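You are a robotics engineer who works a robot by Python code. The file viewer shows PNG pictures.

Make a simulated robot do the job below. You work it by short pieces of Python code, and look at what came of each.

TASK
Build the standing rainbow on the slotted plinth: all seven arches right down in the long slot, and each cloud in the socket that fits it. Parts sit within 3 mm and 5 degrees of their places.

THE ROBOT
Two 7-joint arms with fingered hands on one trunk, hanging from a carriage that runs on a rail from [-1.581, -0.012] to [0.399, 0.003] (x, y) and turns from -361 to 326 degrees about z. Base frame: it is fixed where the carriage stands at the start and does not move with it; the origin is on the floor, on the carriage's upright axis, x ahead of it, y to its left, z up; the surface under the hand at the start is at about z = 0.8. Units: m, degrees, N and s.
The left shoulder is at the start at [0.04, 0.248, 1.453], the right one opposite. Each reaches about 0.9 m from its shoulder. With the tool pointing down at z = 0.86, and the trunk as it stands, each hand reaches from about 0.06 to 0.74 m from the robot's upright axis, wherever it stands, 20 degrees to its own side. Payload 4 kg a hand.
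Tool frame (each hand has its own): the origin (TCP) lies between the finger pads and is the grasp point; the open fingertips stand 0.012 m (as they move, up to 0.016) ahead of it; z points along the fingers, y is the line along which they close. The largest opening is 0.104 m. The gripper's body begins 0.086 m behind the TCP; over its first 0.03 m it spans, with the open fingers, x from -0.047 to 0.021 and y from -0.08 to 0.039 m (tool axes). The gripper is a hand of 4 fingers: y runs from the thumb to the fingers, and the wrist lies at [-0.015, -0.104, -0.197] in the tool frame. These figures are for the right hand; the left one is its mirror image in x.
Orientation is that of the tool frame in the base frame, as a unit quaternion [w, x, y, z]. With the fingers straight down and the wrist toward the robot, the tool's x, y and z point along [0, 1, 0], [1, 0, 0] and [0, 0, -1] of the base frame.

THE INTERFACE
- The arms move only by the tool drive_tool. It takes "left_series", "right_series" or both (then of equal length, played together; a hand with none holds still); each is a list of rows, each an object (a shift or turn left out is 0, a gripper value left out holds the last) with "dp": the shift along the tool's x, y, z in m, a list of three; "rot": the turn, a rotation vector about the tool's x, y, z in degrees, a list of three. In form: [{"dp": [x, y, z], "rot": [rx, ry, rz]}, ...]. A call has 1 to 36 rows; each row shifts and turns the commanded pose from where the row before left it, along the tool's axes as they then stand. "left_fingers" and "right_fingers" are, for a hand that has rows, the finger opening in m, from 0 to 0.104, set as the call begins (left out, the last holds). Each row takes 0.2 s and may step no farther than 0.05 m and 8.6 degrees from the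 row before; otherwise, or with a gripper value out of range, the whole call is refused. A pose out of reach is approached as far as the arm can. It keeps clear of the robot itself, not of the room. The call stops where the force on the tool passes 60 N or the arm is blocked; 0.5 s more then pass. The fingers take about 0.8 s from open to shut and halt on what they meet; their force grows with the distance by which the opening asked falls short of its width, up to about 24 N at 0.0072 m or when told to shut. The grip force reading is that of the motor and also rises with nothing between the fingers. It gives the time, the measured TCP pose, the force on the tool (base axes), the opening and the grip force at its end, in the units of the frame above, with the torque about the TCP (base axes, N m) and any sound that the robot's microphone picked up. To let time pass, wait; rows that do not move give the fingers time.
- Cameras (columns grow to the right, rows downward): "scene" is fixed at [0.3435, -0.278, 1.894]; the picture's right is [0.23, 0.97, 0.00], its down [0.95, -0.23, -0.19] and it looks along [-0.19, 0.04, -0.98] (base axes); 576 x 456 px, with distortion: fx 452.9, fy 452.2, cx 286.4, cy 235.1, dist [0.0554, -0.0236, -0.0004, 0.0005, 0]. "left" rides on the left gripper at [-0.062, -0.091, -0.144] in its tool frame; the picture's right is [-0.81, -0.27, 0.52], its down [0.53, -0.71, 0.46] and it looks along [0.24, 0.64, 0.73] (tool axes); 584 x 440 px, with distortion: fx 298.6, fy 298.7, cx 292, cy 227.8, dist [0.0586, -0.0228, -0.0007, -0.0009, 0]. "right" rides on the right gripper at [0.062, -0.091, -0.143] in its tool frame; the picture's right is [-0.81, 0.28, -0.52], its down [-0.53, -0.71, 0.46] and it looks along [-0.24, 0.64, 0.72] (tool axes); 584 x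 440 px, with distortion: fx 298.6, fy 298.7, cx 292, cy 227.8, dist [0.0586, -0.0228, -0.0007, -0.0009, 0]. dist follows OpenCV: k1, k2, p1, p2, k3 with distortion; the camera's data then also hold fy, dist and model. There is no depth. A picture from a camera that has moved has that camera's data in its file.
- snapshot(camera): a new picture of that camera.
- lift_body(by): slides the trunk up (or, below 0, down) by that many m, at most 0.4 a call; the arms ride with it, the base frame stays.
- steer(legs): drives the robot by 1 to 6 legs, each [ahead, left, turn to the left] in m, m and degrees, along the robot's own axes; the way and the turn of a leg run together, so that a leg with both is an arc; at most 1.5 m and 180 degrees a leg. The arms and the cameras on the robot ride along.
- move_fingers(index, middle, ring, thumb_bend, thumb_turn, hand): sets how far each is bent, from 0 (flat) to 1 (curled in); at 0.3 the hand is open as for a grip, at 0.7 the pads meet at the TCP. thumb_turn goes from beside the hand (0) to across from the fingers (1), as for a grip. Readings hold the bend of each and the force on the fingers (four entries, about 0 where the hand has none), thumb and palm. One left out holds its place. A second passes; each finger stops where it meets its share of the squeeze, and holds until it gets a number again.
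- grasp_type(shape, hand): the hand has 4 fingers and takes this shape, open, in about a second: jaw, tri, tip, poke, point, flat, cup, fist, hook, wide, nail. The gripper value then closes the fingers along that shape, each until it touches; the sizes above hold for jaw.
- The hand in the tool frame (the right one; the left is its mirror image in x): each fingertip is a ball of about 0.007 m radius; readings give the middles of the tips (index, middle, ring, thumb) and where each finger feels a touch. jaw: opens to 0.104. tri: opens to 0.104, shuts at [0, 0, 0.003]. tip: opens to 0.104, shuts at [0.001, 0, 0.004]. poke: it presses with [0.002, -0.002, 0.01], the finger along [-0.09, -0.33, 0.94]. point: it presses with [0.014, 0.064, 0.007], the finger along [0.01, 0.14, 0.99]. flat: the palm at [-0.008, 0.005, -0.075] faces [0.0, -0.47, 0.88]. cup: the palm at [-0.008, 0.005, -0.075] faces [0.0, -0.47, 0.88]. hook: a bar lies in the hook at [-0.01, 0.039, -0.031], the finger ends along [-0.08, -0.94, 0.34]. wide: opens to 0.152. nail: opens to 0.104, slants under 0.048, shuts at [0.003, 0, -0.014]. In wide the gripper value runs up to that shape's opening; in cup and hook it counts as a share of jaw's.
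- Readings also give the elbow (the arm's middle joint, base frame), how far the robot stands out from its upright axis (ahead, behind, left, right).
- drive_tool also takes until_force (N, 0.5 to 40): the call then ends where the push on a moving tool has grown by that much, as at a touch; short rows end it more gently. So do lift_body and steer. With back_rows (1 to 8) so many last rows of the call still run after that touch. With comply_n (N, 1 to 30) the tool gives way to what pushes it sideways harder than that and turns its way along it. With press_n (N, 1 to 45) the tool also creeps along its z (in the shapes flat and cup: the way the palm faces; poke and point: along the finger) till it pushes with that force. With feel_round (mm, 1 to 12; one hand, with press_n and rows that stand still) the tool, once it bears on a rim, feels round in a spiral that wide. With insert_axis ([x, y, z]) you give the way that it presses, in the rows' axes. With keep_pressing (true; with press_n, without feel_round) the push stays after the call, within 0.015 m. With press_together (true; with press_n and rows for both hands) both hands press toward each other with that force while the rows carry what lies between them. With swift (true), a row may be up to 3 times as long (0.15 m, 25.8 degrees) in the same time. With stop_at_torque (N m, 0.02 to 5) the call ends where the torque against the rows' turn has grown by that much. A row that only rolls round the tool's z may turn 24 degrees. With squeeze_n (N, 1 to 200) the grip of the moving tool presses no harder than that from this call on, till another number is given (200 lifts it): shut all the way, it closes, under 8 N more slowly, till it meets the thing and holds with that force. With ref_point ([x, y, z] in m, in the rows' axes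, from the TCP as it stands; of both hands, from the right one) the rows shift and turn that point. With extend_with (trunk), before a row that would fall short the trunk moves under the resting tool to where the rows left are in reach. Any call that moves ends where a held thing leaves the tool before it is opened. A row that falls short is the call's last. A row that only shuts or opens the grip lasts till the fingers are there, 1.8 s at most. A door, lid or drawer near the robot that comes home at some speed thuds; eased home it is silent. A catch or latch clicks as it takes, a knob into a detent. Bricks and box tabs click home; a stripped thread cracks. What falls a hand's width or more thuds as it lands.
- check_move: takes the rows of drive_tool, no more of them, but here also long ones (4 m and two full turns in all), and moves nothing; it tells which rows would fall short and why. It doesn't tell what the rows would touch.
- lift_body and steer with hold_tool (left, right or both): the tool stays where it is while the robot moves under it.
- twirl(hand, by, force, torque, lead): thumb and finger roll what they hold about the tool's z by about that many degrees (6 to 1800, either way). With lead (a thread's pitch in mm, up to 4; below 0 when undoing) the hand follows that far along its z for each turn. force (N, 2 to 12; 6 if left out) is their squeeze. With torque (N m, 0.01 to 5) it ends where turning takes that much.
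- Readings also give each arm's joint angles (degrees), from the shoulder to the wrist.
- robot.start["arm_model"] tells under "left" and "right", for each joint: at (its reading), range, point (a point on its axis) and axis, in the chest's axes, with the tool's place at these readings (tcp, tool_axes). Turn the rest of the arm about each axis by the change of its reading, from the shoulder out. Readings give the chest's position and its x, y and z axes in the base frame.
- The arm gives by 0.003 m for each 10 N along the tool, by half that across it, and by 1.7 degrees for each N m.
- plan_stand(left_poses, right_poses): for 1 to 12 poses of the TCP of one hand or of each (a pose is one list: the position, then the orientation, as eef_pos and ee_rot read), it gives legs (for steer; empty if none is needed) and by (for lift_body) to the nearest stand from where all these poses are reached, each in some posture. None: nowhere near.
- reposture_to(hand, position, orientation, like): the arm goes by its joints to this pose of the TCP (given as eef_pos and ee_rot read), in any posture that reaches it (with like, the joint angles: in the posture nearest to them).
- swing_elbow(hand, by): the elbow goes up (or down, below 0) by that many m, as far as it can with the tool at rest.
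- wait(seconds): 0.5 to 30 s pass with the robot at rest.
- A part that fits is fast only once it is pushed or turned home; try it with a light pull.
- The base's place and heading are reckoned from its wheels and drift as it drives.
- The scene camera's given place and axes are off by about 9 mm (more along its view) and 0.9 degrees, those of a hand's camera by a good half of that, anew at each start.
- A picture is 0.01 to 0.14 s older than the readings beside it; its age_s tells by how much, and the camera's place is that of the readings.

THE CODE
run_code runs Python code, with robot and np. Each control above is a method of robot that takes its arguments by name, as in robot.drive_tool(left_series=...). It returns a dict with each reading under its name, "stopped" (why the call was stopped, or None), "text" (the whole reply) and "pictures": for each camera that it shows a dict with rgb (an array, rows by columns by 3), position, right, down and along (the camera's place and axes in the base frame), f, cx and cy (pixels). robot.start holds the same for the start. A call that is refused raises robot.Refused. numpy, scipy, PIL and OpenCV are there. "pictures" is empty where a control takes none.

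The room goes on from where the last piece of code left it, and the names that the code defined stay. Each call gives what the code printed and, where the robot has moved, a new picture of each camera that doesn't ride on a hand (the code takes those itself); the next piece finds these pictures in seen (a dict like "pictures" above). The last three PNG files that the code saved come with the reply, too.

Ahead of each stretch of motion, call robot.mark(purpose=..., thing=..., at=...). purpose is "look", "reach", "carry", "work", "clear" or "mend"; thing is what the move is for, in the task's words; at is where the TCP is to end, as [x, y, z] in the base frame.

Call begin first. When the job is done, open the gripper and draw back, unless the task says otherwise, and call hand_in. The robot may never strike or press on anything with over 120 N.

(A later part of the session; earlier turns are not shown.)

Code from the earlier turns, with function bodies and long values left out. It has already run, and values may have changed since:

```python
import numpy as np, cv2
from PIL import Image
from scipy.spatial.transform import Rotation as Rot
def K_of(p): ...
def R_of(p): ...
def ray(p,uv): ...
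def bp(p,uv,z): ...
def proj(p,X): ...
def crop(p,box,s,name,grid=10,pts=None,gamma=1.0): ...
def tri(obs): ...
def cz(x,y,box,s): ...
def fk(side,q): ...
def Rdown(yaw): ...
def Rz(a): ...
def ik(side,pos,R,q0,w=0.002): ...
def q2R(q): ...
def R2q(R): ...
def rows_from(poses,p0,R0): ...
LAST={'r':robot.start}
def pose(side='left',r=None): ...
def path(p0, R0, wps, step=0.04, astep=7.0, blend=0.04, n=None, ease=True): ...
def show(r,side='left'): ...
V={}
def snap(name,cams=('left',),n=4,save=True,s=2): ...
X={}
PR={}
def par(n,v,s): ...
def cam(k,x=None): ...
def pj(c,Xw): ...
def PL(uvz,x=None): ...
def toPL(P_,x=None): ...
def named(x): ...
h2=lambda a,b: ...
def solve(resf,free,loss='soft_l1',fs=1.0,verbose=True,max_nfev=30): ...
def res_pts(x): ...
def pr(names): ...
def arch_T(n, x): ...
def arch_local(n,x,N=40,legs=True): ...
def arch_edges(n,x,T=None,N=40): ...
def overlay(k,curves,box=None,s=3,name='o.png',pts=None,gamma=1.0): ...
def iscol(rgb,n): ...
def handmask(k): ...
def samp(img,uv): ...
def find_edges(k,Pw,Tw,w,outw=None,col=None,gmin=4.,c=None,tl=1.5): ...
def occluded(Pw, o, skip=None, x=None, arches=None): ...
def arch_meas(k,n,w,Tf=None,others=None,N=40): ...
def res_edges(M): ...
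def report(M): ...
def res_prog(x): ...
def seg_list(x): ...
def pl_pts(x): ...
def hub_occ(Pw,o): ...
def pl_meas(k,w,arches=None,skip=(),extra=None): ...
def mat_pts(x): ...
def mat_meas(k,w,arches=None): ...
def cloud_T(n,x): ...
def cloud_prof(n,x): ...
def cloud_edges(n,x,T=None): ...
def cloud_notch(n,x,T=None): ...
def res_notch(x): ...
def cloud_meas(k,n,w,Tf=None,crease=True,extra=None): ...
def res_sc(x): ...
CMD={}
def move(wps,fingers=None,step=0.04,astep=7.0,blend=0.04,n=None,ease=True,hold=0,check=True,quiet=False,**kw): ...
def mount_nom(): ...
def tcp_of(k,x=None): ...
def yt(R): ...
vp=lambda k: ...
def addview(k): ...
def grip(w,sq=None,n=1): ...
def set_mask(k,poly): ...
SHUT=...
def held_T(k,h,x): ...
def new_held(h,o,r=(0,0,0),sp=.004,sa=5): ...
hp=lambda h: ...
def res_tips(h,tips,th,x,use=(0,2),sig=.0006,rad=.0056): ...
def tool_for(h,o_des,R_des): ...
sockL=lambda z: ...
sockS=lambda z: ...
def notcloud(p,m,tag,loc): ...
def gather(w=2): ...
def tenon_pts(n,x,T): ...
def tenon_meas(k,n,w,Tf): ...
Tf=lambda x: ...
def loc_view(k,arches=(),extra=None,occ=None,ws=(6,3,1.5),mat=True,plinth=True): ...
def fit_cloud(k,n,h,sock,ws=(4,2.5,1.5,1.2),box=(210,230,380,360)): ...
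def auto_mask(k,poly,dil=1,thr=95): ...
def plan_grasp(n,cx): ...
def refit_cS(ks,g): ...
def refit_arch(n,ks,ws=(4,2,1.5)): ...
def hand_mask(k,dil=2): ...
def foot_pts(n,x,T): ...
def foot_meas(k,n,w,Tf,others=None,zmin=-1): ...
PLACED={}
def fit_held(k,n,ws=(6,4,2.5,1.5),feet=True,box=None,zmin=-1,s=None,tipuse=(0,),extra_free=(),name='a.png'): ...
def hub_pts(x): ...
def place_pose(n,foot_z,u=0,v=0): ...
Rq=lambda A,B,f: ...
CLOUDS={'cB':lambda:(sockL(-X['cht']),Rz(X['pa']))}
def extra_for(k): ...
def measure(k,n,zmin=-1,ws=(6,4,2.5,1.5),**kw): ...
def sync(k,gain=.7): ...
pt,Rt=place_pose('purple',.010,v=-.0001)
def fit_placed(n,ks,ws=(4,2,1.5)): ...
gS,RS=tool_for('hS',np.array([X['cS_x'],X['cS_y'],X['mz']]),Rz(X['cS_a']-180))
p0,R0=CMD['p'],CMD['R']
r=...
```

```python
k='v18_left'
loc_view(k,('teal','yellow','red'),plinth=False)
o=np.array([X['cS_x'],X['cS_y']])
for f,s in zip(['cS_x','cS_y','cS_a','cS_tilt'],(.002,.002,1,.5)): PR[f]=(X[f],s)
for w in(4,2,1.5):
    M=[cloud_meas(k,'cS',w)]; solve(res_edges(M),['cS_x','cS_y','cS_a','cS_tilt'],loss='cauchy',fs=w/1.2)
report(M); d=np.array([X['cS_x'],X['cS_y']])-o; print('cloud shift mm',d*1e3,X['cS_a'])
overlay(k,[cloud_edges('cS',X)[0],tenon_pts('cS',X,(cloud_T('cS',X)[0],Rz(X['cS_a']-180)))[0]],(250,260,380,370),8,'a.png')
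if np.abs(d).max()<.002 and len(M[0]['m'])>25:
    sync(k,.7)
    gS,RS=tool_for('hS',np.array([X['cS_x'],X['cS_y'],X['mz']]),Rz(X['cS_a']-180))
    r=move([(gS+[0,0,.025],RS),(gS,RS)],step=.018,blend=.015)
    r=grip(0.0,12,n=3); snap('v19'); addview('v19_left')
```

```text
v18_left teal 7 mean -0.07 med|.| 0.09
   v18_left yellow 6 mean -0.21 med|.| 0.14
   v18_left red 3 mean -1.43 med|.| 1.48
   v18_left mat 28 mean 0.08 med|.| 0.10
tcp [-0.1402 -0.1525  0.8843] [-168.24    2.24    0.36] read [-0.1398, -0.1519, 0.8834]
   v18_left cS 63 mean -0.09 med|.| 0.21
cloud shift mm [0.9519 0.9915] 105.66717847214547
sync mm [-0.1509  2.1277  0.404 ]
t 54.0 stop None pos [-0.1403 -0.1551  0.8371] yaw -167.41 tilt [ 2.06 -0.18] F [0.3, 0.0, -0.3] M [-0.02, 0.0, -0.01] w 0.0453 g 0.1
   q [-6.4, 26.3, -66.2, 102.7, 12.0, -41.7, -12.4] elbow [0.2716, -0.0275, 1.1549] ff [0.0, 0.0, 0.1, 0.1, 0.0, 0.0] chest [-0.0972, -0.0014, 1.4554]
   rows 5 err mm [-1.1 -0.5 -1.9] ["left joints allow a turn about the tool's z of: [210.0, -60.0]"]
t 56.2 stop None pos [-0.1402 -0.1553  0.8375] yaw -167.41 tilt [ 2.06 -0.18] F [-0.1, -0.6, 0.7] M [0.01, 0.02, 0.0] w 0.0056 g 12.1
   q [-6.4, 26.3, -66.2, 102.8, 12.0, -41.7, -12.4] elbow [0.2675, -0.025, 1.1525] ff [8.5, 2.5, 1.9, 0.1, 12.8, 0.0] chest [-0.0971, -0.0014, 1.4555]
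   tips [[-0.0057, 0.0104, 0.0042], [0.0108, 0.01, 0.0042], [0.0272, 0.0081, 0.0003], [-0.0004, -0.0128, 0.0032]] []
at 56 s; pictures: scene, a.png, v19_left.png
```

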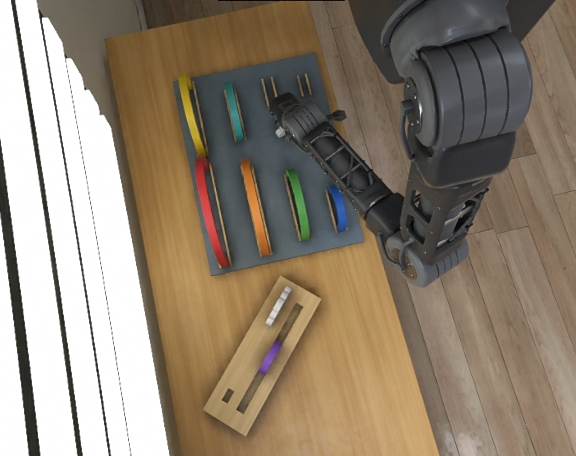

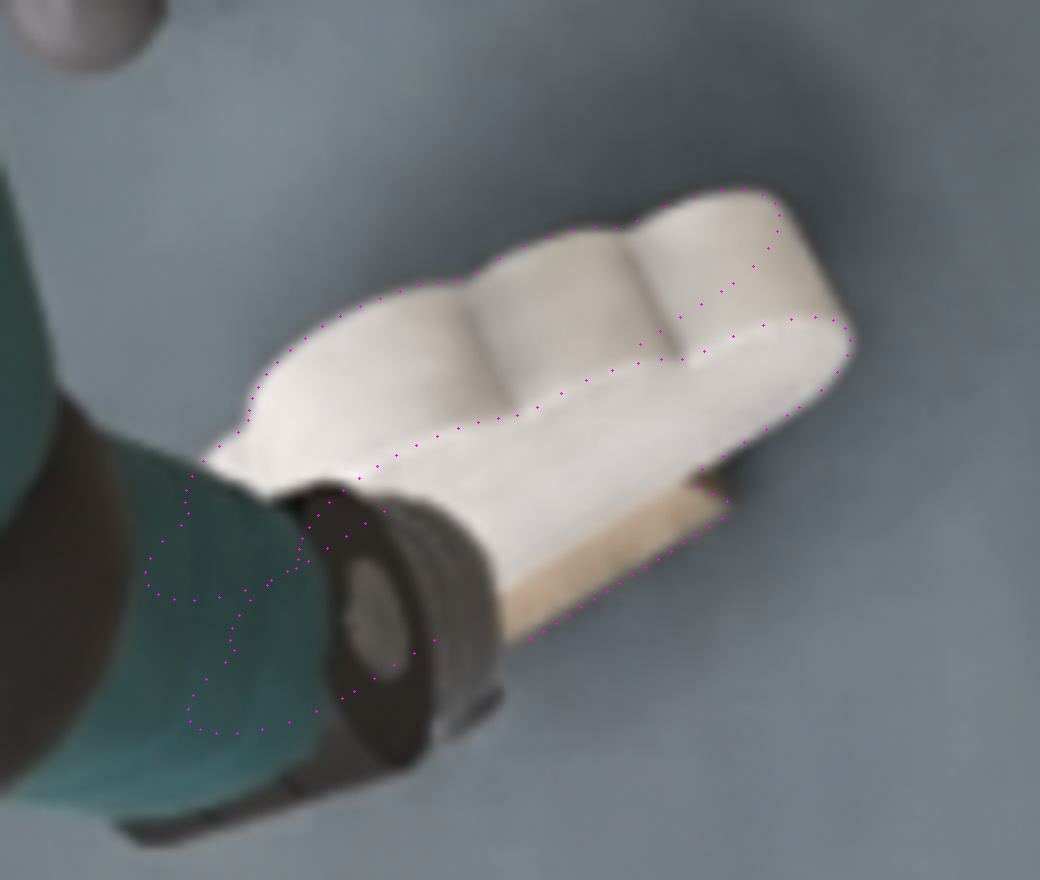

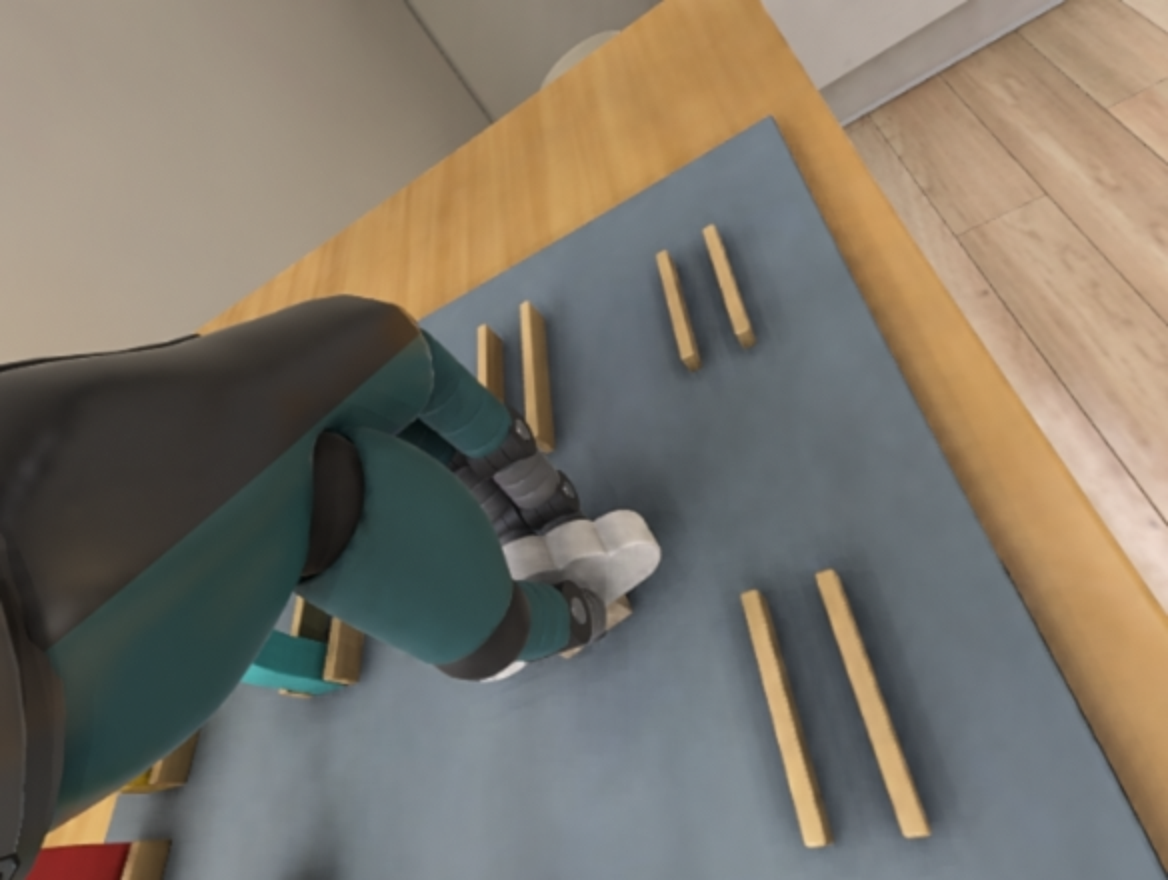

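```python
k='v19_left'; auto_mask(k,SHUT); V[k]['_hm'][292:325,256:303]=1
loc_view(k,('teal',),plinth=False)
X['cS_tl']=.0274
def fit_cloud2(k,n,h,sock,ws=(3,2,1.5,1.2),box=(220,240,350,355),onmat=False,tenon=True):
    Tf=lambda x:held_T(k,h,x)
    for w in ws:
        M=[cloud_meas(k,n,w,Tf=Tf)]+([tenon_meas(k,n,w,Tf)] if w<2.5 and tenon else [])
        re=res_edges(M); solve(lambda x:np.r_[re(x),res_tips(h,V[k]['rd']['left_fingertips'],0,x,sig=.001,use=(0,1,2)),[(Tf(x)[0][2]-x['mz']-.0002)/.0004,Tf(x)[1][2,0]/.008] if onmat else []],hp(h),loss='cauchy',fs=w/1.2)
    report(M);pr(hp(h)); T=Tf(X)
    print('tenon rel socket mm',(toPL(T[0])-toPL(sock(0)))*1e3,Rot.from_matrix(Rz(-X['pa'])@T[1]).as_euler('xyz',degrees=True))
    overlay(k,[cloud_edges(n,X,T)[0],tenon_pts(n,X,T)[0]],box,8,'a.png',pts=pj(cam(k),pl_pts(X)[0]))
fit_cloud2(k,'cS','hS',sockS,onmat=True)
for f,s in zip(hp('hS'),(.0006,.002,.0005,3,1,2)): PR[f]=(X[f],s)
sync(k,.5)
pt,Rt=tool_for('hS',sockS(.016),Rz(X['pa'])); print(pt,yt(Rt))
p0,R0=CMD['p'],CMD['R']
robot.mark(purpose='carry',thing='small cloud',at=(pt-[0,0,.029]).tolist())
r=move([(p0+[0,0,.07],R0),(np.r_[p0[:2]+[.07,-.015],.975],R0),(np.array([.1,-.215,.978]),Rq(R0,Rt,.4)),(np.r_[pt[:2]+[-.06,.05],.955],Rt),(pt+[0,0,.035],Rt),(pt,Rt)],step=.042,hold=1)
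if r: snap('v20'); addview('v20_left')
```

```text
v19_left teal 1 mean 0.06 med|.| 0.06
   v19_left mat 27 mean 0.02 med|.| 0.05
tcp [-0.1398 -0.1553  0.8377] [-167.45    2.17   -0.2 ] read [-0.1402, -0.1553, 0.8375]
   v19_left cS 21 mean -0.00 med|.| 0.24
   v19_left tenon 4 mean 0.20 med|.| 0.07
hS_x=0.0072±0.0003; hS_y=-0.0022±0.0003; hS_z=0.0336±0.0004; hS_rx=-2.8392±0.5938; hS_ry=0.2867±0.4545; hS_rz=-4.2973±0.3484
tenon rel socket mm [-621.074   198.1177  -26.3476] [ -0.6665  -0.1476 -30.1193]
sync mm [-0.3175 -0.5633 -0.8244]
[ 0.4468 -0.438   0.88  ] [-137.34    2.83   -0.39]
t 61.3 stop None pos [ 0.4457 -0.4368  0.8773] yaw -137.29 tilt [ 2.89 -0.26] F [-0.1, -0.6, -1.0] M [-0.01, -0.03, 0.01] w 0.0036 g 12.1
   q [13.7, 59.5, -38.9, 54.2, 118.8, -47.6, -90.6] elbow [0.4183, -0.1172, 1.2854] ff [8.0, 2.5, 2.1, 0.0, 12.7, 0.1] chest [-0.0971, -0.0014, 1.4554]
   rows 23 err mm [-1.1  1.2 -2.7] ["left joints allow a turn about the tool's z of: [30.0, -30.0]"]
at 61 s; pictures: scene, a.png, v20_left.png
```

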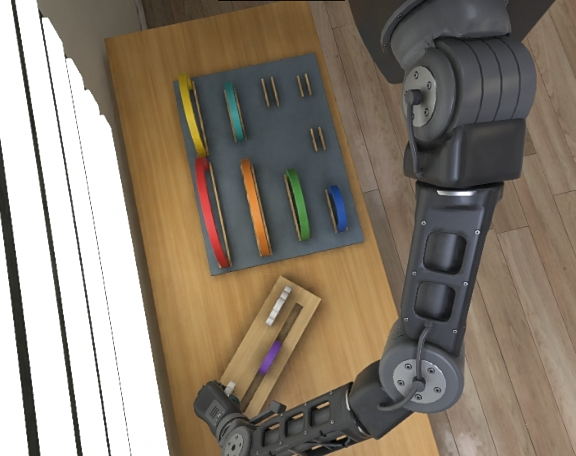

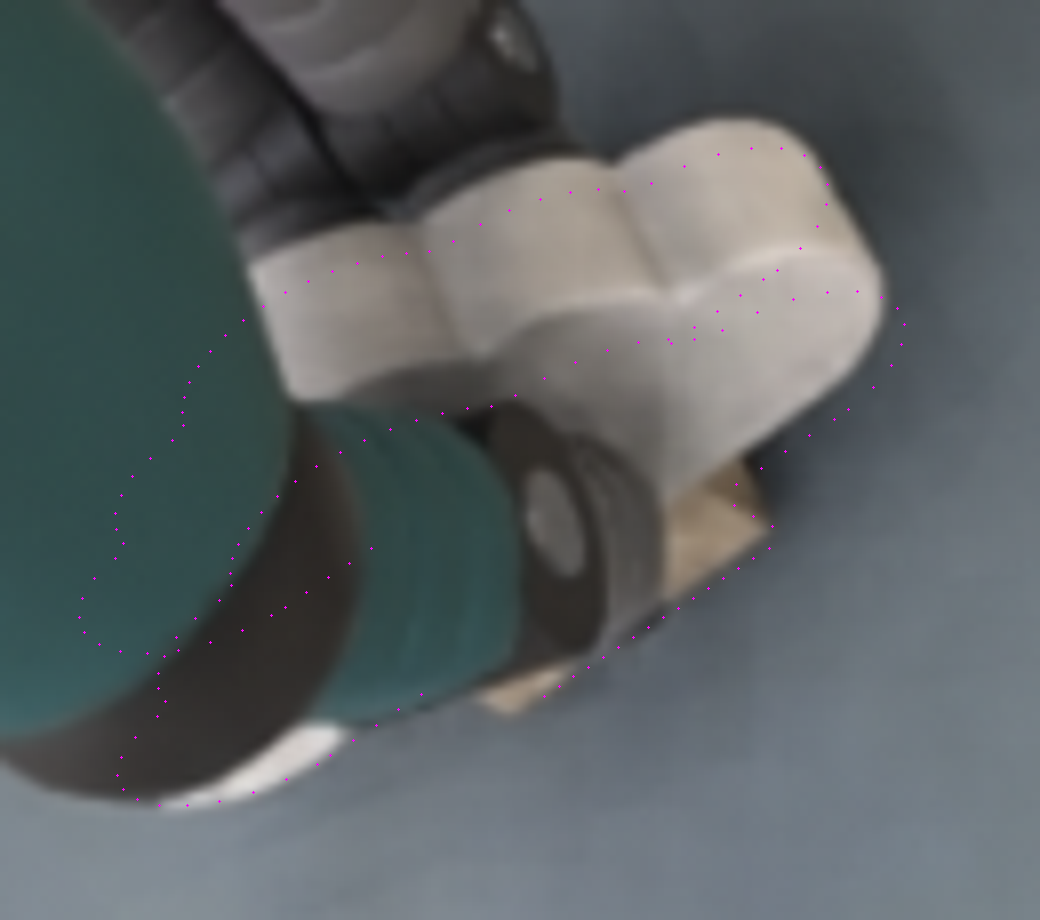

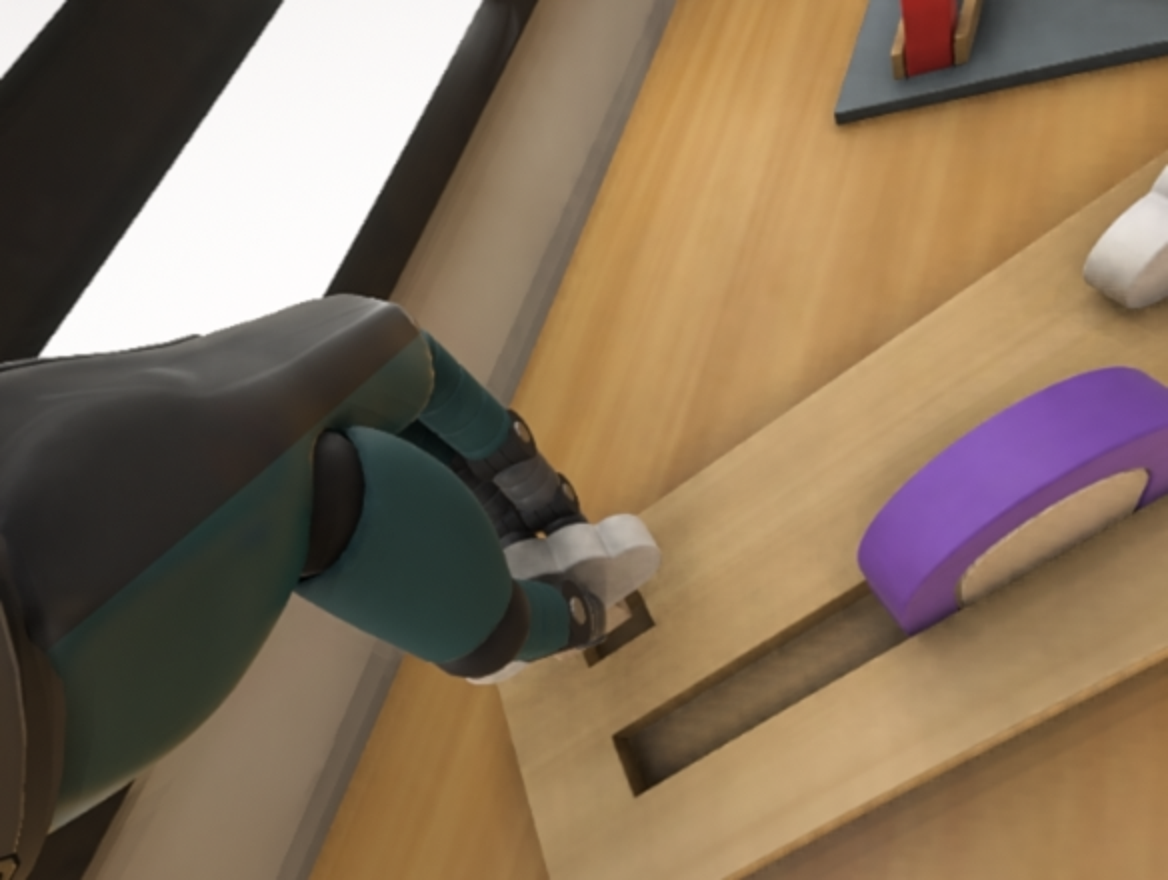

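```python
new_held('hS',(.007,-.002,.0336),(4,0,-4),sp=.003,sa=4)
fit_cloud2('v19_left','cS','hS',sockS,ws=(6,4,3,2,1.5,1.2),onmat=True)
import shutil; shutil.copy('a.png','b.png')
for f,s in zip(hp('hS'),(.001,.002,.0007,3,2,2)): PR[f]=(X[f],s)
k='v20_left'; auto_mask(k,SHUT); V[k]['_hm'][292:325,256:303]=1
def ex20(k):
    f=extra_for(k); poly=np.array([(245,268),(315,250),(336,270),(320,298),(321,310),(290,330),(240,348),(225,340)],np.float32)
    return lambda p,m,tag,loc:f(p,m,tag,loc)&np.array([cv2.pointPolygonTest(poly,(float(a),float(b)),False)<0 for a,b in m])
loc_view(k,('red',),ex20(k),occ=lambda:PLACED)
fit_cloud2(k,'cS','hS',sockS,ws=(4,3,2,1.5,1.2))
```

```text
v19_left cS 37 mean 0.13 med|.| 0.12
   v19_left tenon 4 mean 0.28 med|.| 0.69
hS_x=0.0077±0.0004; hS_y=-0.0025±0.0003; hS_z=0.0333±0.0004; hS_rx=1.6121±0.3927; hS_ry=0.4381±0.6612; hS_rz=-7.0051±0.4094
tenon rel socket mm [-620.4837  198.2296  -26.0262] [  3.7614  -0.6054 -27.4392]
   v20_left red 1 mean 0.85 med|.| 0.85
   v20_left plinth 89 mean 0.00 med|.| 0.07
   v20_left mat 12 mean 0.22 med|.| 0.18
tcp [ 0.4461 -0.4371  0.8782] [-137.36    2.91   -0.23] read [0.4457, -0.4368, 0.8773]
   v20_left cS 47 mean -0.04 med|.| 0.20
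   v20_left tenon 4 mean -0.07 med|.| 0.41
hS_x=0.0087±0.0004; hS_y=-0.0035±0.0003; hS_z=0.0330±0.0005; hS_rx=1.6057±0.3745; hS_ry=1.9317±0.6331; hS_rz=-7.0491±0.3584
tenon rel socket mm [ 0.6219 -1.2891 14.9078] [ 4.3988 -2.1499  2.5931]
at 61 s; pictures: b.png, a.png
```

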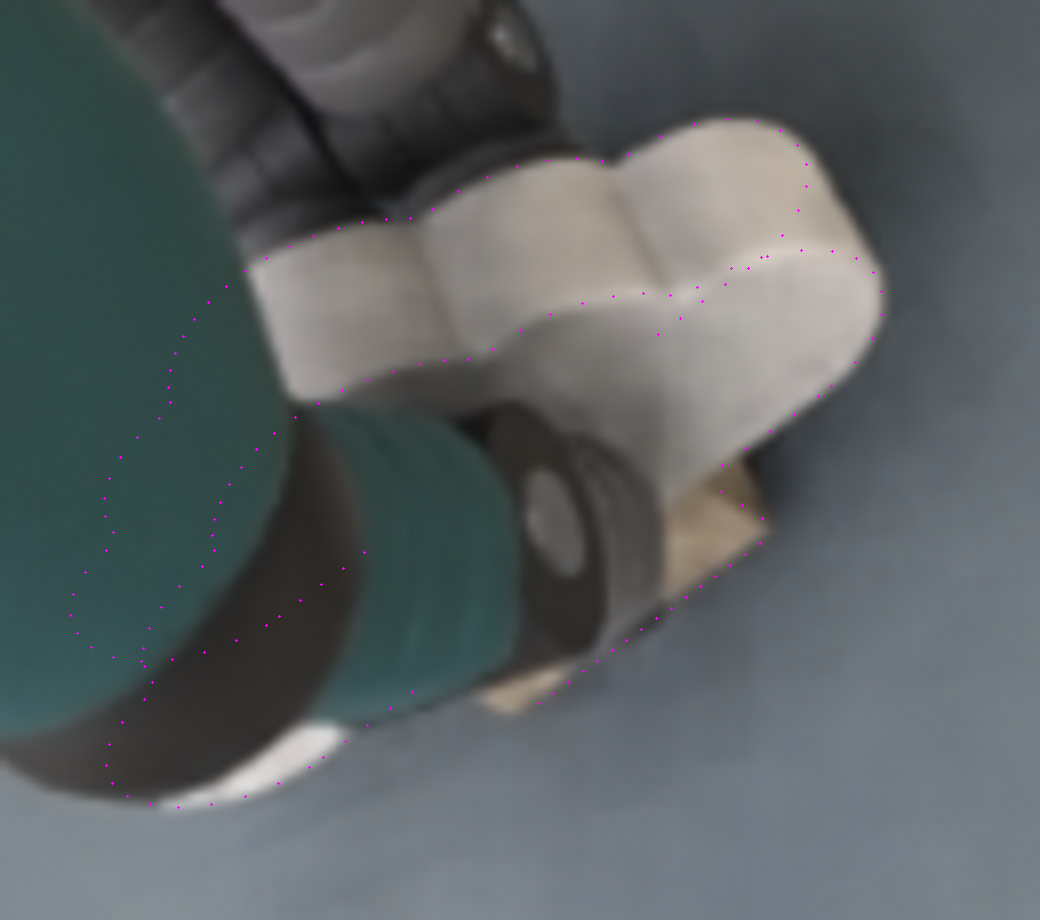

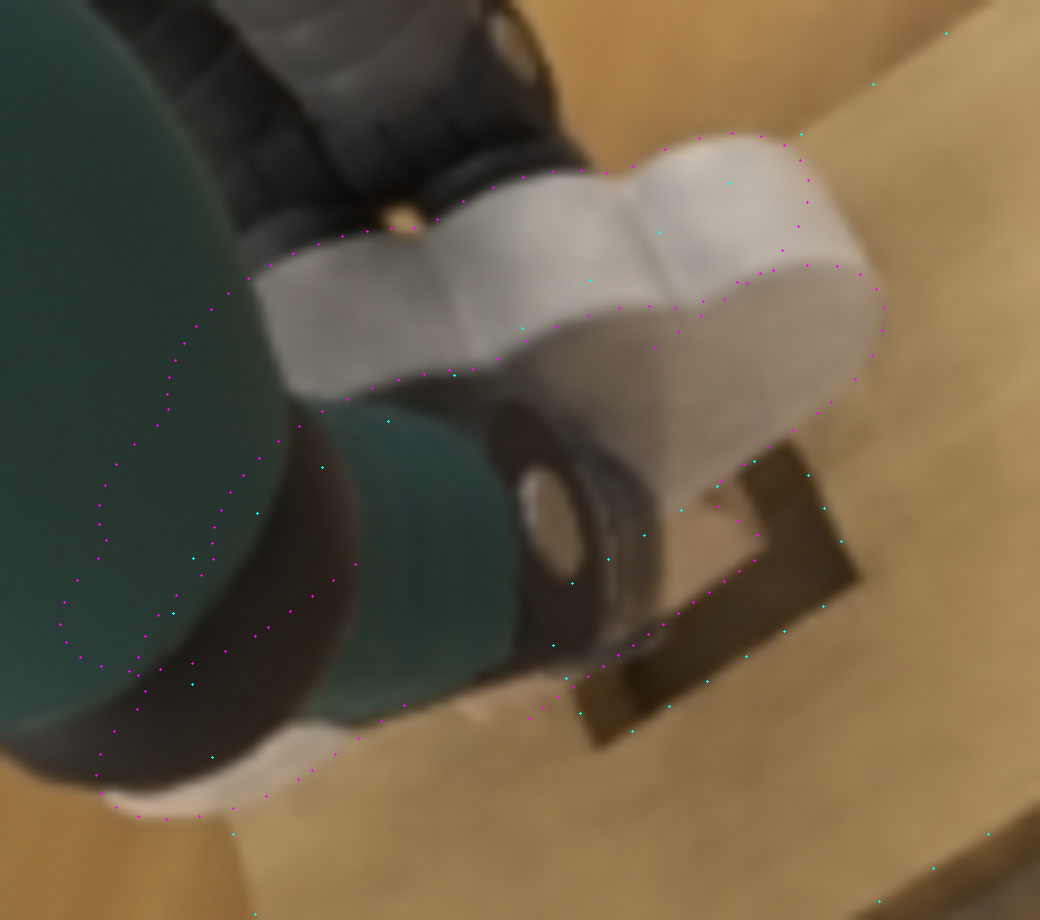

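```python
sync('v20_left',.7)
pt,Rt=tool_for('hS',sockS(.004),Rz(X['pa'])); print(pt,yt(Rt))
r=move([(pt,Rt)],step=.004,astep=1.5,until_force=4)
snap('v21',save=False); k='v21_left'; addview(k); auto_mask(k,SHUT); V[k]['_hm'][292:325,256:303]=1
loc_view(k,(),ex20(k),occ=lambda:PLACED)
for f in hp('hS'): PR[f]=(X[f],PR[f][1])
fit_cloud2(k,'cS','hS',sockS,ws=(2,1.5,1.2))
```

```text
sync mm [-0.439   0.5735 -1.1069]
[ 0.4475 -0.4362  0.8679] [-140.05   -1.72   -1.83]
t 63.0 stop None pos [ 0.4474 -0.4365  0.8666] yaw -139.66 tilt [-1.63 -2.15] F [-0.3, 0.9, -0.7] M [0.01, 0.01, 0.02] w 0.0043 g 11.7
   q [16.9, 53.8, -36.1, 42.2, 121.9, -56.2, -101.5] elbow [0.3994, -0.1377, 1.2626] ff [8.0, 2.9, 2.0, 0.1, 12.9, 0.1] chest [-0.0972, -0.0014, 1.4554]
   rows 6 err mm [-0.1 -0.3 -1.3] ["left joints allow a turn about the tool's z of: [10.0, -40.0]"]
   v21_left plinth 84 mean 0.02 med|.| 0.07
   v21_left mat 13 mean 0.04 med|.| 0.24
tcp [ 0.4492 -0.4356  0.8663] [-139.7    -1.57   -1.98] read [0.4474, -0.4365, 0.8666]
   v21_left cS 43 mean -0.04 med|.| 0.22
hS_x=0.0094±0.0004; hS_y=-0.0035±0.0003; hS_z=0.0330±0.0005; hS_rx=1.9836±0.4324; hS_ry=2.2976±0.7635; hS_rz=-6.1050±0.4179
tenon rel socket mm [ 1.4077 -1.678   2.3797] [ 0.5064 -0.2611 -0.5953]
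at 63 s; pictures: scene, a.png
```

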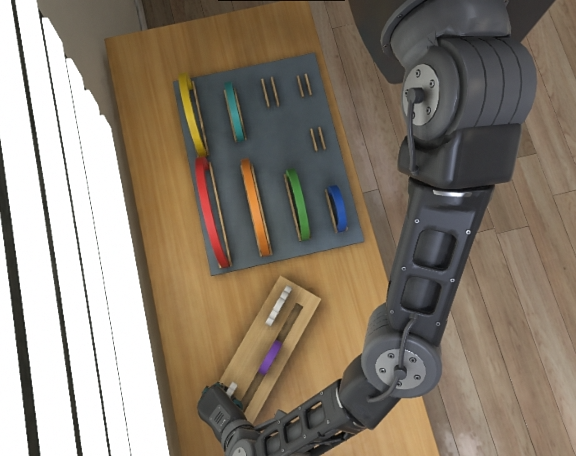

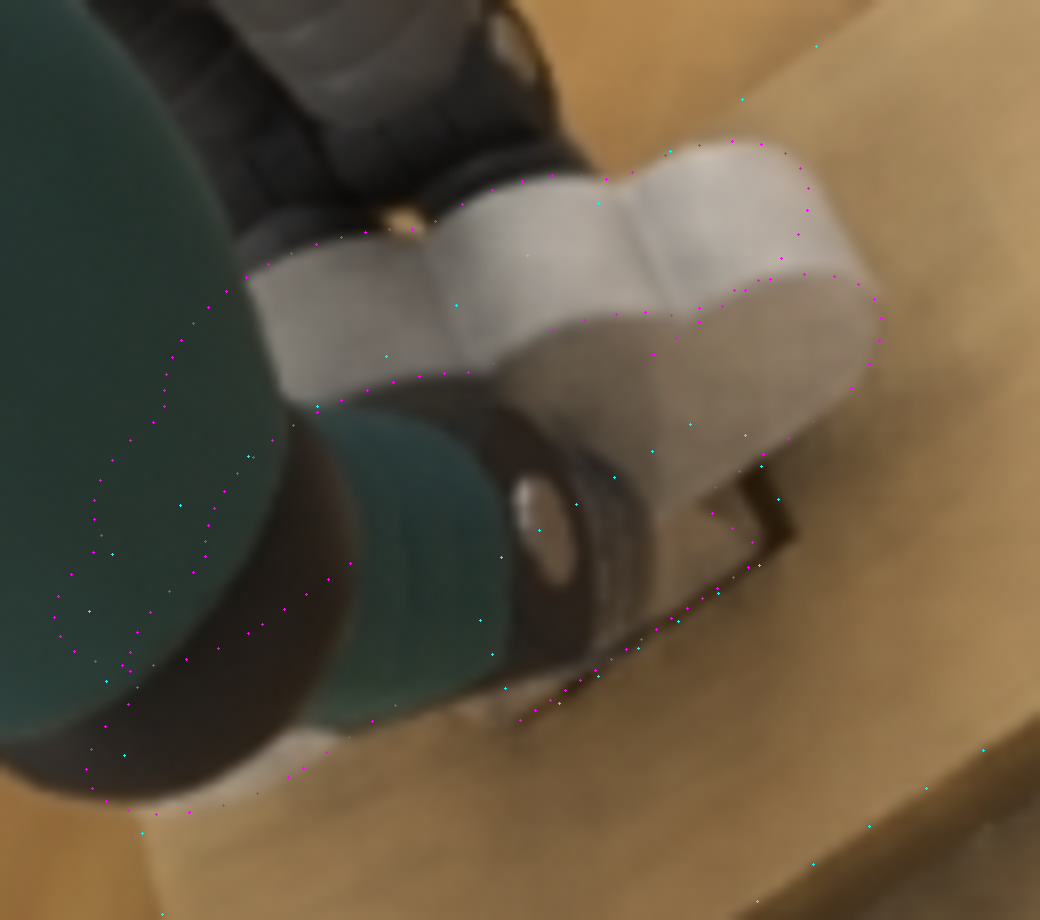

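```python
sync('v21_left',1.0)
pt,Rt=tool_for('hS',sockS(.0022),Rz(X['pa'])); print(pt,yt(Rt))
ps=[(pt,Rt),(pt-[0,0,.0003],Rt)]+[(pt-[0,0,z],Rt) for z in np.arange(.002,.0191,.002)]
def play(ps,**kw):
    rows=rows_from(ps,CMD['p'],CMD['R']); r=robot.drive_tool(left_series=rows,**kw); LAST['r']=r
    if r['stopped']: CMD['p'],CMD['R']=pose('left',r)
    else: CMD['p'],CMD['R']=ps[-1]
    show(r); print([l for l in r['text'].split('\n') if not l.startswith(('left_','right_','time','trunk','robot x','stands','chest','right joints','left joints','stopped'))]); return r
r=play(ps,until_force=4)
snap('v22',save=False); k='v22_left'; addview(k); auto_mask(k,SHUT); V[k]['_hm'][292:325,256:303]=1
loc_view(k,(),ex20(k),occ=lambda:PLACED)
fit_cloud2(k,'cS','hS',sockS,ws=(3,2,1.5),tenon=False)
```

```text
sync mm [ 1.7234  0.6556 -1.2202]
[ 0.4473 -0.4358  0.8662] [-139.1    -2.1    -2.19]
t 64.7 stop stopped in row 6 (left hand): the force on the tool changed by as much as was asked; the commanded pose now lies on the row's line, as far along as the tool got pos [ 0.4464 -0.4363  0.8629] yaw -139.03 tilt [-2.28 -2.24] F [-0.3, 0.5, 0.9] M [0.03, -0.01, 0.01] w 0.0041 g 12.2
   q [17.0, 52.9, -35.5, 41.0, 122.2, -56.5, -102.2] elbow [0.3983, -0.1403, 1.2634] ff [8.3, 2.7, 2.1, 0.1, 13.6, 0.2] chest [-0.0971, -0.0013, 1.4554]
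[]
   v22_left plinth 84 mean 0.01 med|.| 0.08
   v22_left mat 13 mean 0.23 med|.| 0.23
tcp [ 0.4474 -0.4361  0.863 ] [-139.21   -2.16   -2.17] read [0.4464, -0.4363, 0.8629]
   v22_left cS 43 mean -0.09 med|.| 0.14
hS_x=0.0094±0.0004; hS_y=-0.0034±0.0003; hS_z=0.0331±0.0005; hS_rx=2.5692±0.4141; hS_ry=2.4447±0.7875; hS_rz=-5.9869±0.4431
tenon rel socket mm [ 0.3532  0.2718 -1.1646] [ 0.5158 -0.188  -0.2396]
at 65 s; pictures: scene, a.png
```

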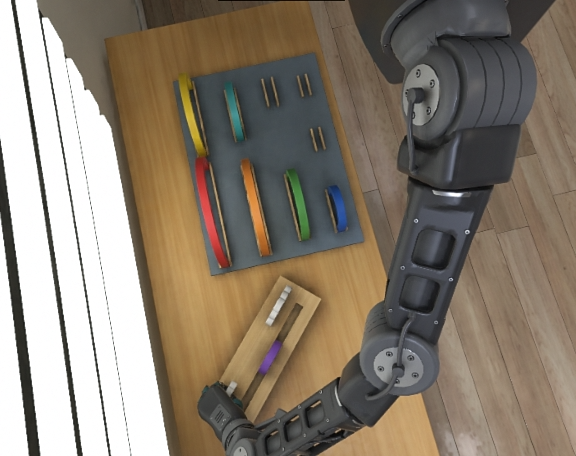

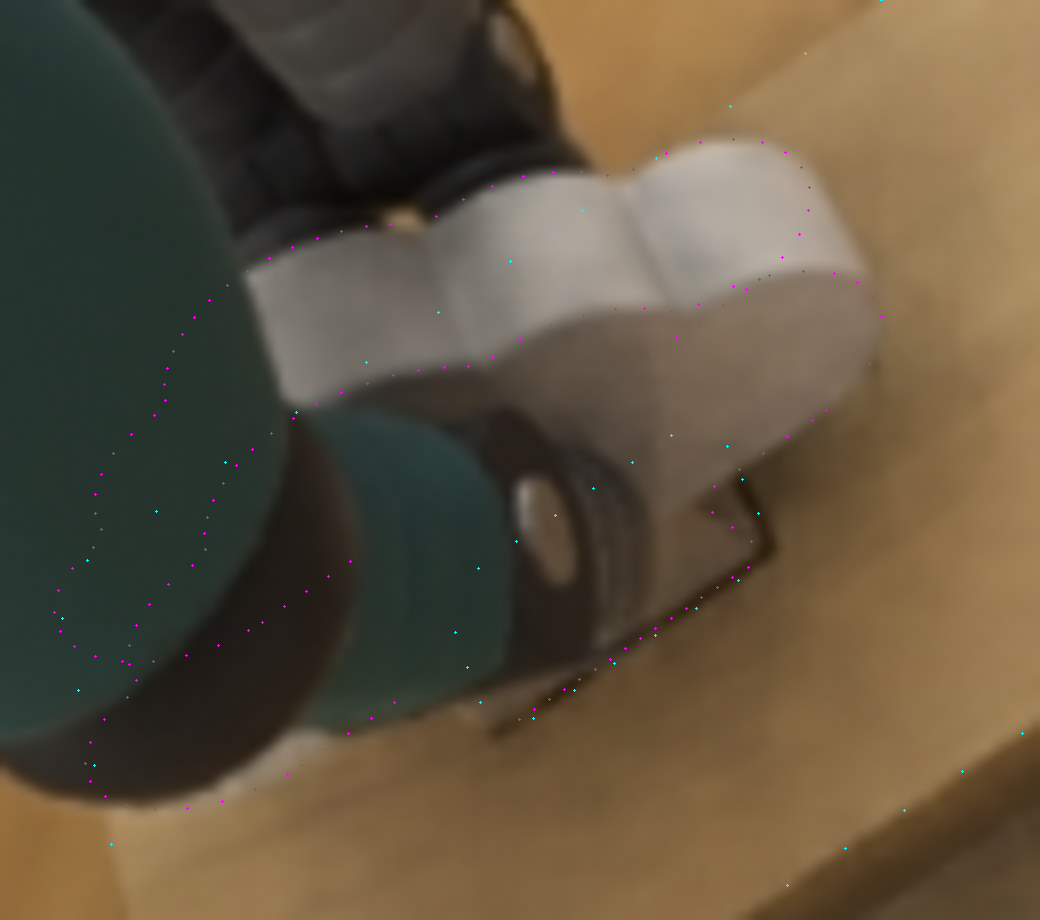

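```python
def rectify(k,u0,u1,v0,v1,z=0,ppm=25,name='a.png',gain=1.6,rects=()):
    from PIL import ImageDraw
    us=np.arange(u1,u0,-.001/ppm); vs=np.arange(v1,v0,-.001/ppm); U,Wv=np.meshgrid(us,vs)
    q=pj(cam(k),PL(np.c_[U.ravel(),Wv.ravel(),np.full(U.size,z)])).astype(np.float32)
    a=cv2.remap(V[k]['f32'],q[:,0].reshape(U.shape),q[:,1].reshape(U.shape),cv2.INTER_CUBIC)
    im=Image.fromarray(np.clip(a*gain,0,255).astype(np.uint8)); d=ImageDraw.Draw(im)
    for (a0,a1,b0,b1) in rects: d.rectangle([(u1-a1)*1e3*ppm,(v1-b1)*1e3*ppm,(u1-a0)*1e3*ppm,(v1-b0)*1e3*ppm],outline=(0,255,255))
    im.save(name); return a,us,vs
a,us,vs=rectify('v22_left',.098,.140,.026,.052,rects=[(X['Su0'],X['Su1'],X['Sv0'],X['Sv1'])])
L=a.mean(2)
for u in(.108,.112,.125,.128):
    j=np.abs(us-u)<.001; pf=L[:,j].mean(1); s=(vs<.037)&(vs>.029); print('u',u,[ (round(v*1e3,1),int(x)) for v,x in zip(vs[s][::12],pf[s][::12])])
j=np.abs(vs-.0365)<.001; pf=L[j].mean(0); s=(us<.109)&(us>.1); print([(round(v*1e3,1),int(x)) for v,x in zip(us[s][::12],pf[s][::12])])
print(X['Su0'],X['Su1'],X['Sv0'],X['Sv1'])
```

```text
u 0.108 [(np.float64(37.0), 73), (np.float64(36.5), 72), (np.float64(36.0), 71), (np.float64(35.5), 72), (np.float64(35.0), 72), (np.float64(34.6), 70), (np.float64(34.1), 63), (np.float64(33.6), 46), (np.float64(33.1), 35), (np.float64(32.6), 44), (np.float64(32.2), 60), (np.float64(31.7), 67), (np.float64(31.2), 69), (np.float64(30.7), 69), (np.float64(30.2), 70), (np.float64(29.8), 72), (np.float64(29.3), 73)]
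u 0.112 [(np.float64(37.0), 73), (np.float64(36.5), 72), (np.float64(36.0), 71), (np.float64(35.5), 70), (np.float64(35.0), 69), (np.float64(34.6), 67), (np.float64(34.1), 59), (np.float64(33.6), 43), (np.float64(33.1), 34), (np.float64(32.6), 45), (np.float64(32.2), 62), (np.float64(31.7), 68), (np.float64(31.2), 67), (np.float64(30.7), 67), (np.float64(30.2), 69), (np.float64(29.8), 70), (np.float64(29.3), 72)]
u 0.125 [(np.float64(37.0), 31), (np.float64(36.5), 31), (np.float64(36.0), 32), (np.float64(35.5), 37), (np.float64(35.0), 47), (np.float64(34.6), 58), (np.float64(34.1), 57), (np.float64(33.6), 40), (np.float64(33.1), 32), (np.float64(32.6), 46), (np.float64(32.2), 61), (np.float64(31.7), 66), (np.float64(31.2), 68), (np.float64(30.7), 71), (np.float64(30.2), 73), (np.float64(29.8), 75), (np.float64(29.3), 76)]
u 0.128 [(np.float64(37.0), 33), (np.float64(36.5), 39), (np.float64(36.0), 49), (np.float64(35.5), 62), (np.float64(35.0), 70), (np.float64(34.6), 69), (np.float64(34.1), 60), (np.float64(33.6), 49), (np.float64(33.1), 47), (np.float64(32.6), 55), (np.float64(32.2), 66), (np.float64(31.7), 70), (np.float64(31.2), 71), (np.float64(30.7), 72), (np.float64(30.2), 74), (np.float64(29.8), 75), (np.float64(29.3), 76)]
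[(np.float64(109.0), 72), (np.float64(108.5), 72), (np.float64(108.0), 72), (np.float64(107.6), 73), (np.float64(107.1), 71), (np.float64(106.6), 66), (np.float64(106.1), 61), (np.float64(105.6), 61), (np.float64(105.2), 62), (np.float64(104.7), 53), (np.float64(104.2), 36), (np.float64(103.7), 31), (np.float64(103.2), 41), (np.float64(102.8), 50), (np.float64(102.3), 54), (np.float64(101.8), 56), (np.float64(101.3), 56), (np.float64(100.8), 57), (np.float64(100.4), 58)]
0.10368221611435471 0.13254312253871567 0.032616239741725575 0.04747165612530127
at 65 s; pictures: a.png
```

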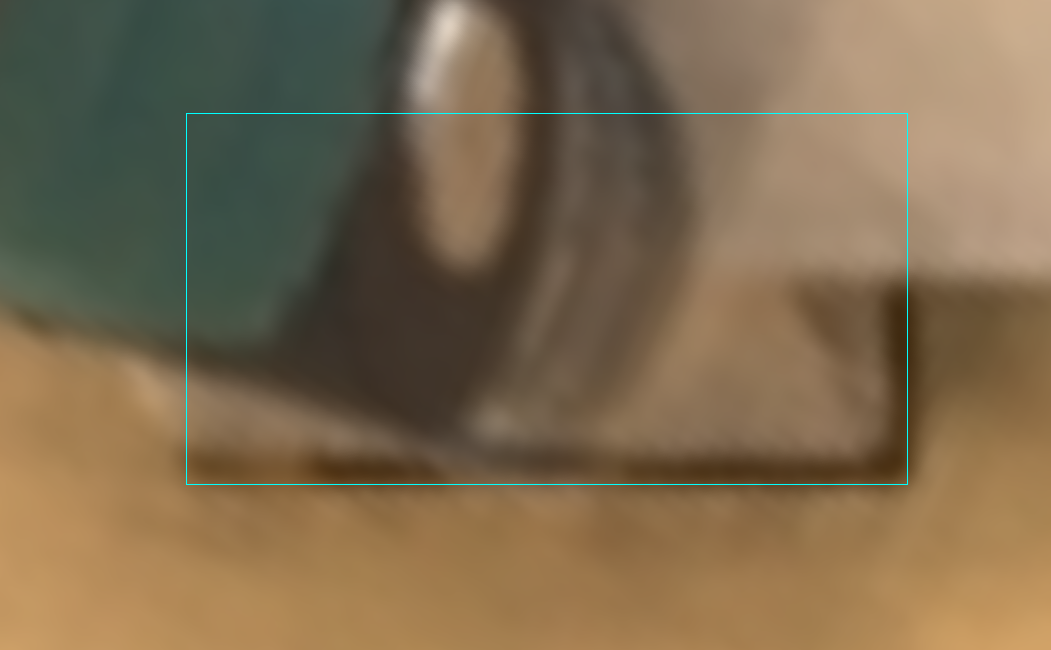

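```python
dPL=lambda u,v,z=0:(PL([u,v,z])-PL([0,0,0]))[0]
p0,R0=CMD['p'],CMD['R']; p1=p0+dPL(-.0007,-.0007,.0003)
ps=[(p1,R0),(p1,R0)]+[(p1-[0,0,z],R0) for z in np.arange(.002,.0161,.002)]
r=play(ps,until_force=4)
snap('v23',save=False); k='v23_left'; addview(k); auto_mask(k,SHUT); V[k]['_hm'][292:325,256:303]=1
loc_view(k,(),ex20(k),occ=lambda:PLACED)
fit_cloud2(k,'cS','hS',sockS,ws=(3,2,1.5),tenon=False)
```

```text
t 67.3 stop stopped in row 10 (left hand): the force on the tool changed by as much as was asked; the commanded pose now lies on the row's line, as far along as the tool got pos [ 0.4462 -0.4371  0.8519] yaw -139.04 tilt [-2.13 -2.18] F [0.0, 0.6, -0.3] M [0.04, 0.0, 0.0] w 0.0028 g 12.1
   q [18.6, 50.6, -35.3, 36.7, 121.4, -57.4, -104.3] elbow [0.3875, -0.145, 1.2537] ff [8.0, 2.4, 1.4, 0.0, 12.6, 0.0] chest [-0.0971, -0.0013, 1.4554]
[]
   v23_left plinth 85 mean 0.01 med|.| 0.07
   v23_left mat 12 mean 0.28 med|.| 0.27
tcp [ 0.4474 -0.4357  0.8524] [-139.22   -2.15   -2.24] read [0.4462, -0.4371, 0.8519]
   v23_left cS 40 mean -0.07 med|.| 0.15
hS_x=0.0098±0.0004; hS_y=-0.0035±0.0003; hS_z=0.0329±0.0005; hS_rx=1.1758±0.4395; hS_ry=2.5671±0.7441; hS_rz=-6.1764±0.3522
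tenon rel socket mm [  0.3888   0.004  -11.4802] [-0.8632 -0.1645 -0.0355]
at 67 s; pictures: scene, a.png
```

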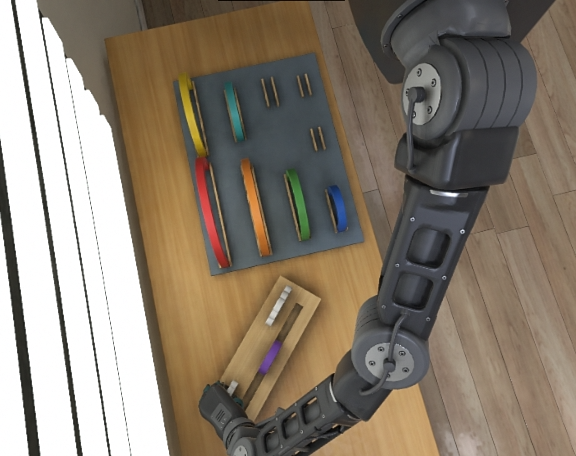

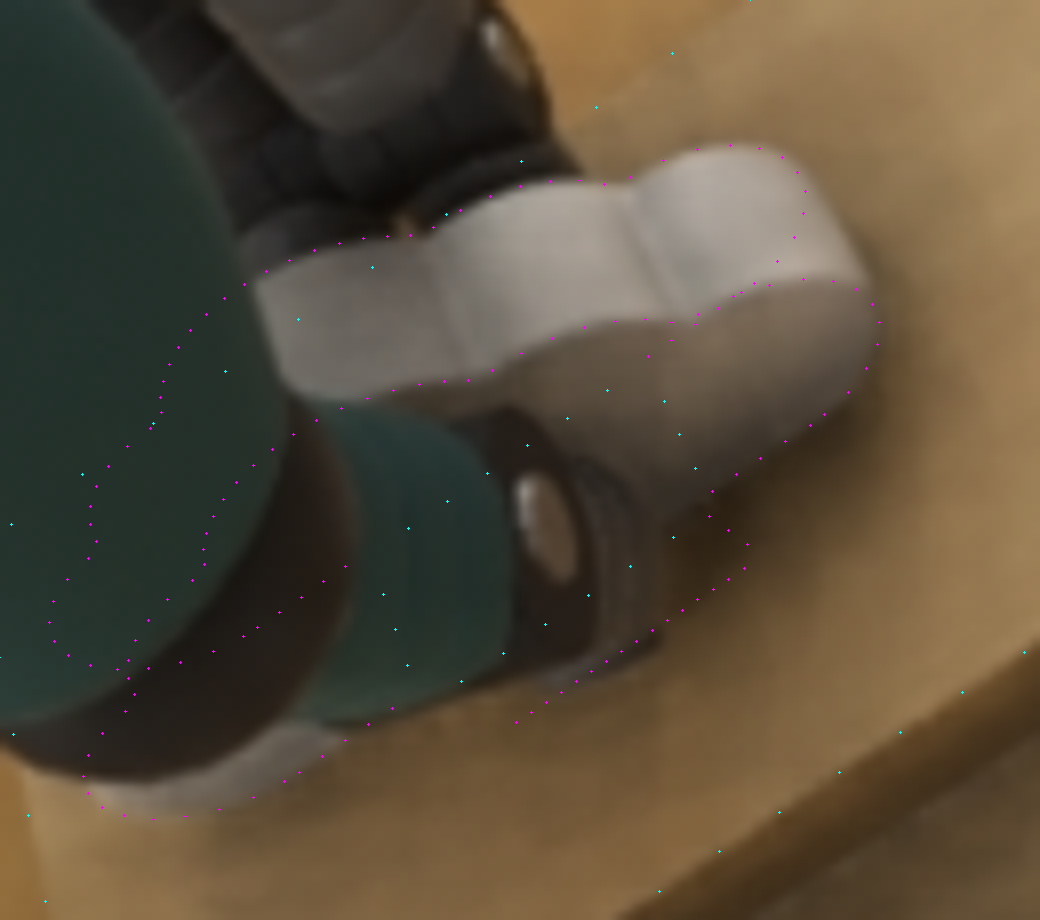

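```python
robot.mark(purpose='clear',thing='small cloud',at=(CMD['p']+[0,0,.05]).tolist())
r=grip(0.046,n=2)
snap('v24',save=False); k='v24_left'; addview(k)
CLOUDS['cS']=lambda:(sockS(-X['cht']),Rz(X['pa']))
loc_view(k,(),extra_for(k),occ=lambda:PLACED)
def fit_cloud_placed(n,ks,sock,ws=(4,2.5,1.5)):
    q='q'+n
    par(q+'_u',0,.001);par(q+'_v',0,.001);par(q+'_z',-X['cht'],.005);par(q+'_rx',0,3);par(q+'_ry',0,3);par(q+'_rz',0,2)
    Tf=lambda x:(sock(0)+dPL(x[q+'_u'],x[q+'_v'],x[q+'_z']),Rz(x['pa'])@Rot.from_euler('xyz',[x[q+'_rx'],x[q+'_ry'],x[q+'_rz']],degrees=True).as_matrix())
    fr=[q+s for s in('_u','_v','_z','_rx','_ry','_rz')]
    for w in ws:
        M=[cloud_meas(kk,n,w,Tf=Tf,extra=lambda p,m,kk=kk:~occluded(p,cam(kk)['position'],arches=PLACED)) for kk in ks]; solve(res_edges(M),fr,loss='cauchy',fs=w/1.2)
    report(M);pr(fr); return Tf(X)
T=fit_cloud_placed('cS',[k],sockS); overlay(k,[cloud_edges('cS',X,T)[0]],(220,240,350,370),7,'b.png')
fit_cloud_placed('cB',['v14_left','v15_left','v17_left'],sockL)
def plan_grasp(n,cx):
    Rc=(X[n+'_Ro']+X[n+'_Ri'])/2
    tips=np.array([[-.0063,.0047],[-.0003,.0033],[.0111,.0035],[.0275,.0005]])
    zs=np.linspace(Rc-.01,Rc+.01,201); rad=lambda z:np.hypot(tips[:,0]-cx,tips[:,1]-z)-Rc
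    cz_=zs[np.argmin([np.abs(rad(z)-.0003).max() for z in zs])]
    h='h'+n; new_held(h,(cx,-.003-cx*.06,cz_),(0,0,-3.5),sp=.003,sa=3)
    o,R=arch_T(n,X); g,Rg=tool_for(h,o,Rz(X[n+'_a'])); print(n,'tips off band middle mm',(rad(cz_)*1e3).round(1),g,yt(Rg)); return g,Rg
sync(k,.5)
g,Rg=plan_grasp('blue',.011)
p0,R0=CMD['p'],CMD['R']
robot.mark(purpose='reach',thing='blue arch',at=g.tolist())
r=move([(p0+[0,0,.055],R0),(np.r_[p0[:2]+[-.05,.06],.95],R0),(np.r_[g[:2]+[.06,-.025],.955],Rg),(g+[0,0,.062],Rg),(g+[0,0,.038],Rg)],fingers=.05,step=.042,hold=1)
if r: snap('v25'); addview('v25_left'); snap('v25',('scene',),save=False)
```

```text
t 68.8 stop None pos [ 0.4457 -0.4348  0.8526] yaw -139.14 tilt [-2.28 -2.23] F [-0.6, -0.1, 0.9] M [-0.04, -0.02, -0.02] w 0.0458 g 0.0
   q [18.3, 50.7, -35.3, 37.2, 121.5, -57.2, -104.2] elbow [0.3879, -0.1434, 1.2538] ff [0.0, 0.0, 0.1, 0.0, 0.0, 0.0] chest [-0.0971, -0.0014, 1.4554]
   tips [[-0.0066, 0.0291, 0.0041], [0.0109, 0.0295, 0.004], [0.0268, 0.0302, -0.0004], [0.0002, -0.0322, 0.0026]] []
   v24_left plinth 77 mean 0.01 med|.| 0.07
   v24_left mat 12 mean 0.14 med|.| 0.18
tcp [ 0.4463 -0.4354  0.8523] [-139.2    -2.23   -2.15] read [0.4457, -0.4348, 0.8526]
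   v24_left cS 44 mean -0.04 med|.| 0.13
qcS_u=0.0003±0.0005; qcS_v=0.0006±0.0007; qcS_z=-0.0130±0.0012; qcS_rx=0.2982±0.6015; qcS_ry=-0.8502±1.0500; qcS_rz=0.6651±0.7443
   v14_left cB 103 mean -0.08 med|.| 0.14
   v15_left cB 104 mean -0.02 med|.| 0.14
   v17_left cB 102 mean 0.03 med|.| 0.15
qcB_u=0.0002±0.0001; qcB_v=0.0007±0.0002; qcB_z=-0.0127±0.0002; qcB_rx=-0.6479±0.1318; qcB_ry=0.0092±0.1977; qcB_rz=0.0699±0.1291
sync mm [0.1097 1.7022 0.3891]
blue tips off band middle mm [-0.5 -1.  -2.6  3.2] [ 0.0826 -0.1014  0.8802] [-93.68   0.     0.  ]
NOT MOVED: left hand would fall short: row 13, 14, 15, 16 (row 13: the arm would meet the robot's body; short by 0.022 m and 3.0 degrees; another posture of the arm reaches the last pose; with extend_with the robot looks for a place from which the rows are in reach)
left fingertips at the last pose, as now bent (base frame): [[0.076, -0.129, 0.915], [0.093, -0.131, 0.915], [0.109, -0.132, 0.919], [0.086, -0.068, 0.916]]
at 69 s; pictures: scene, b.png
```

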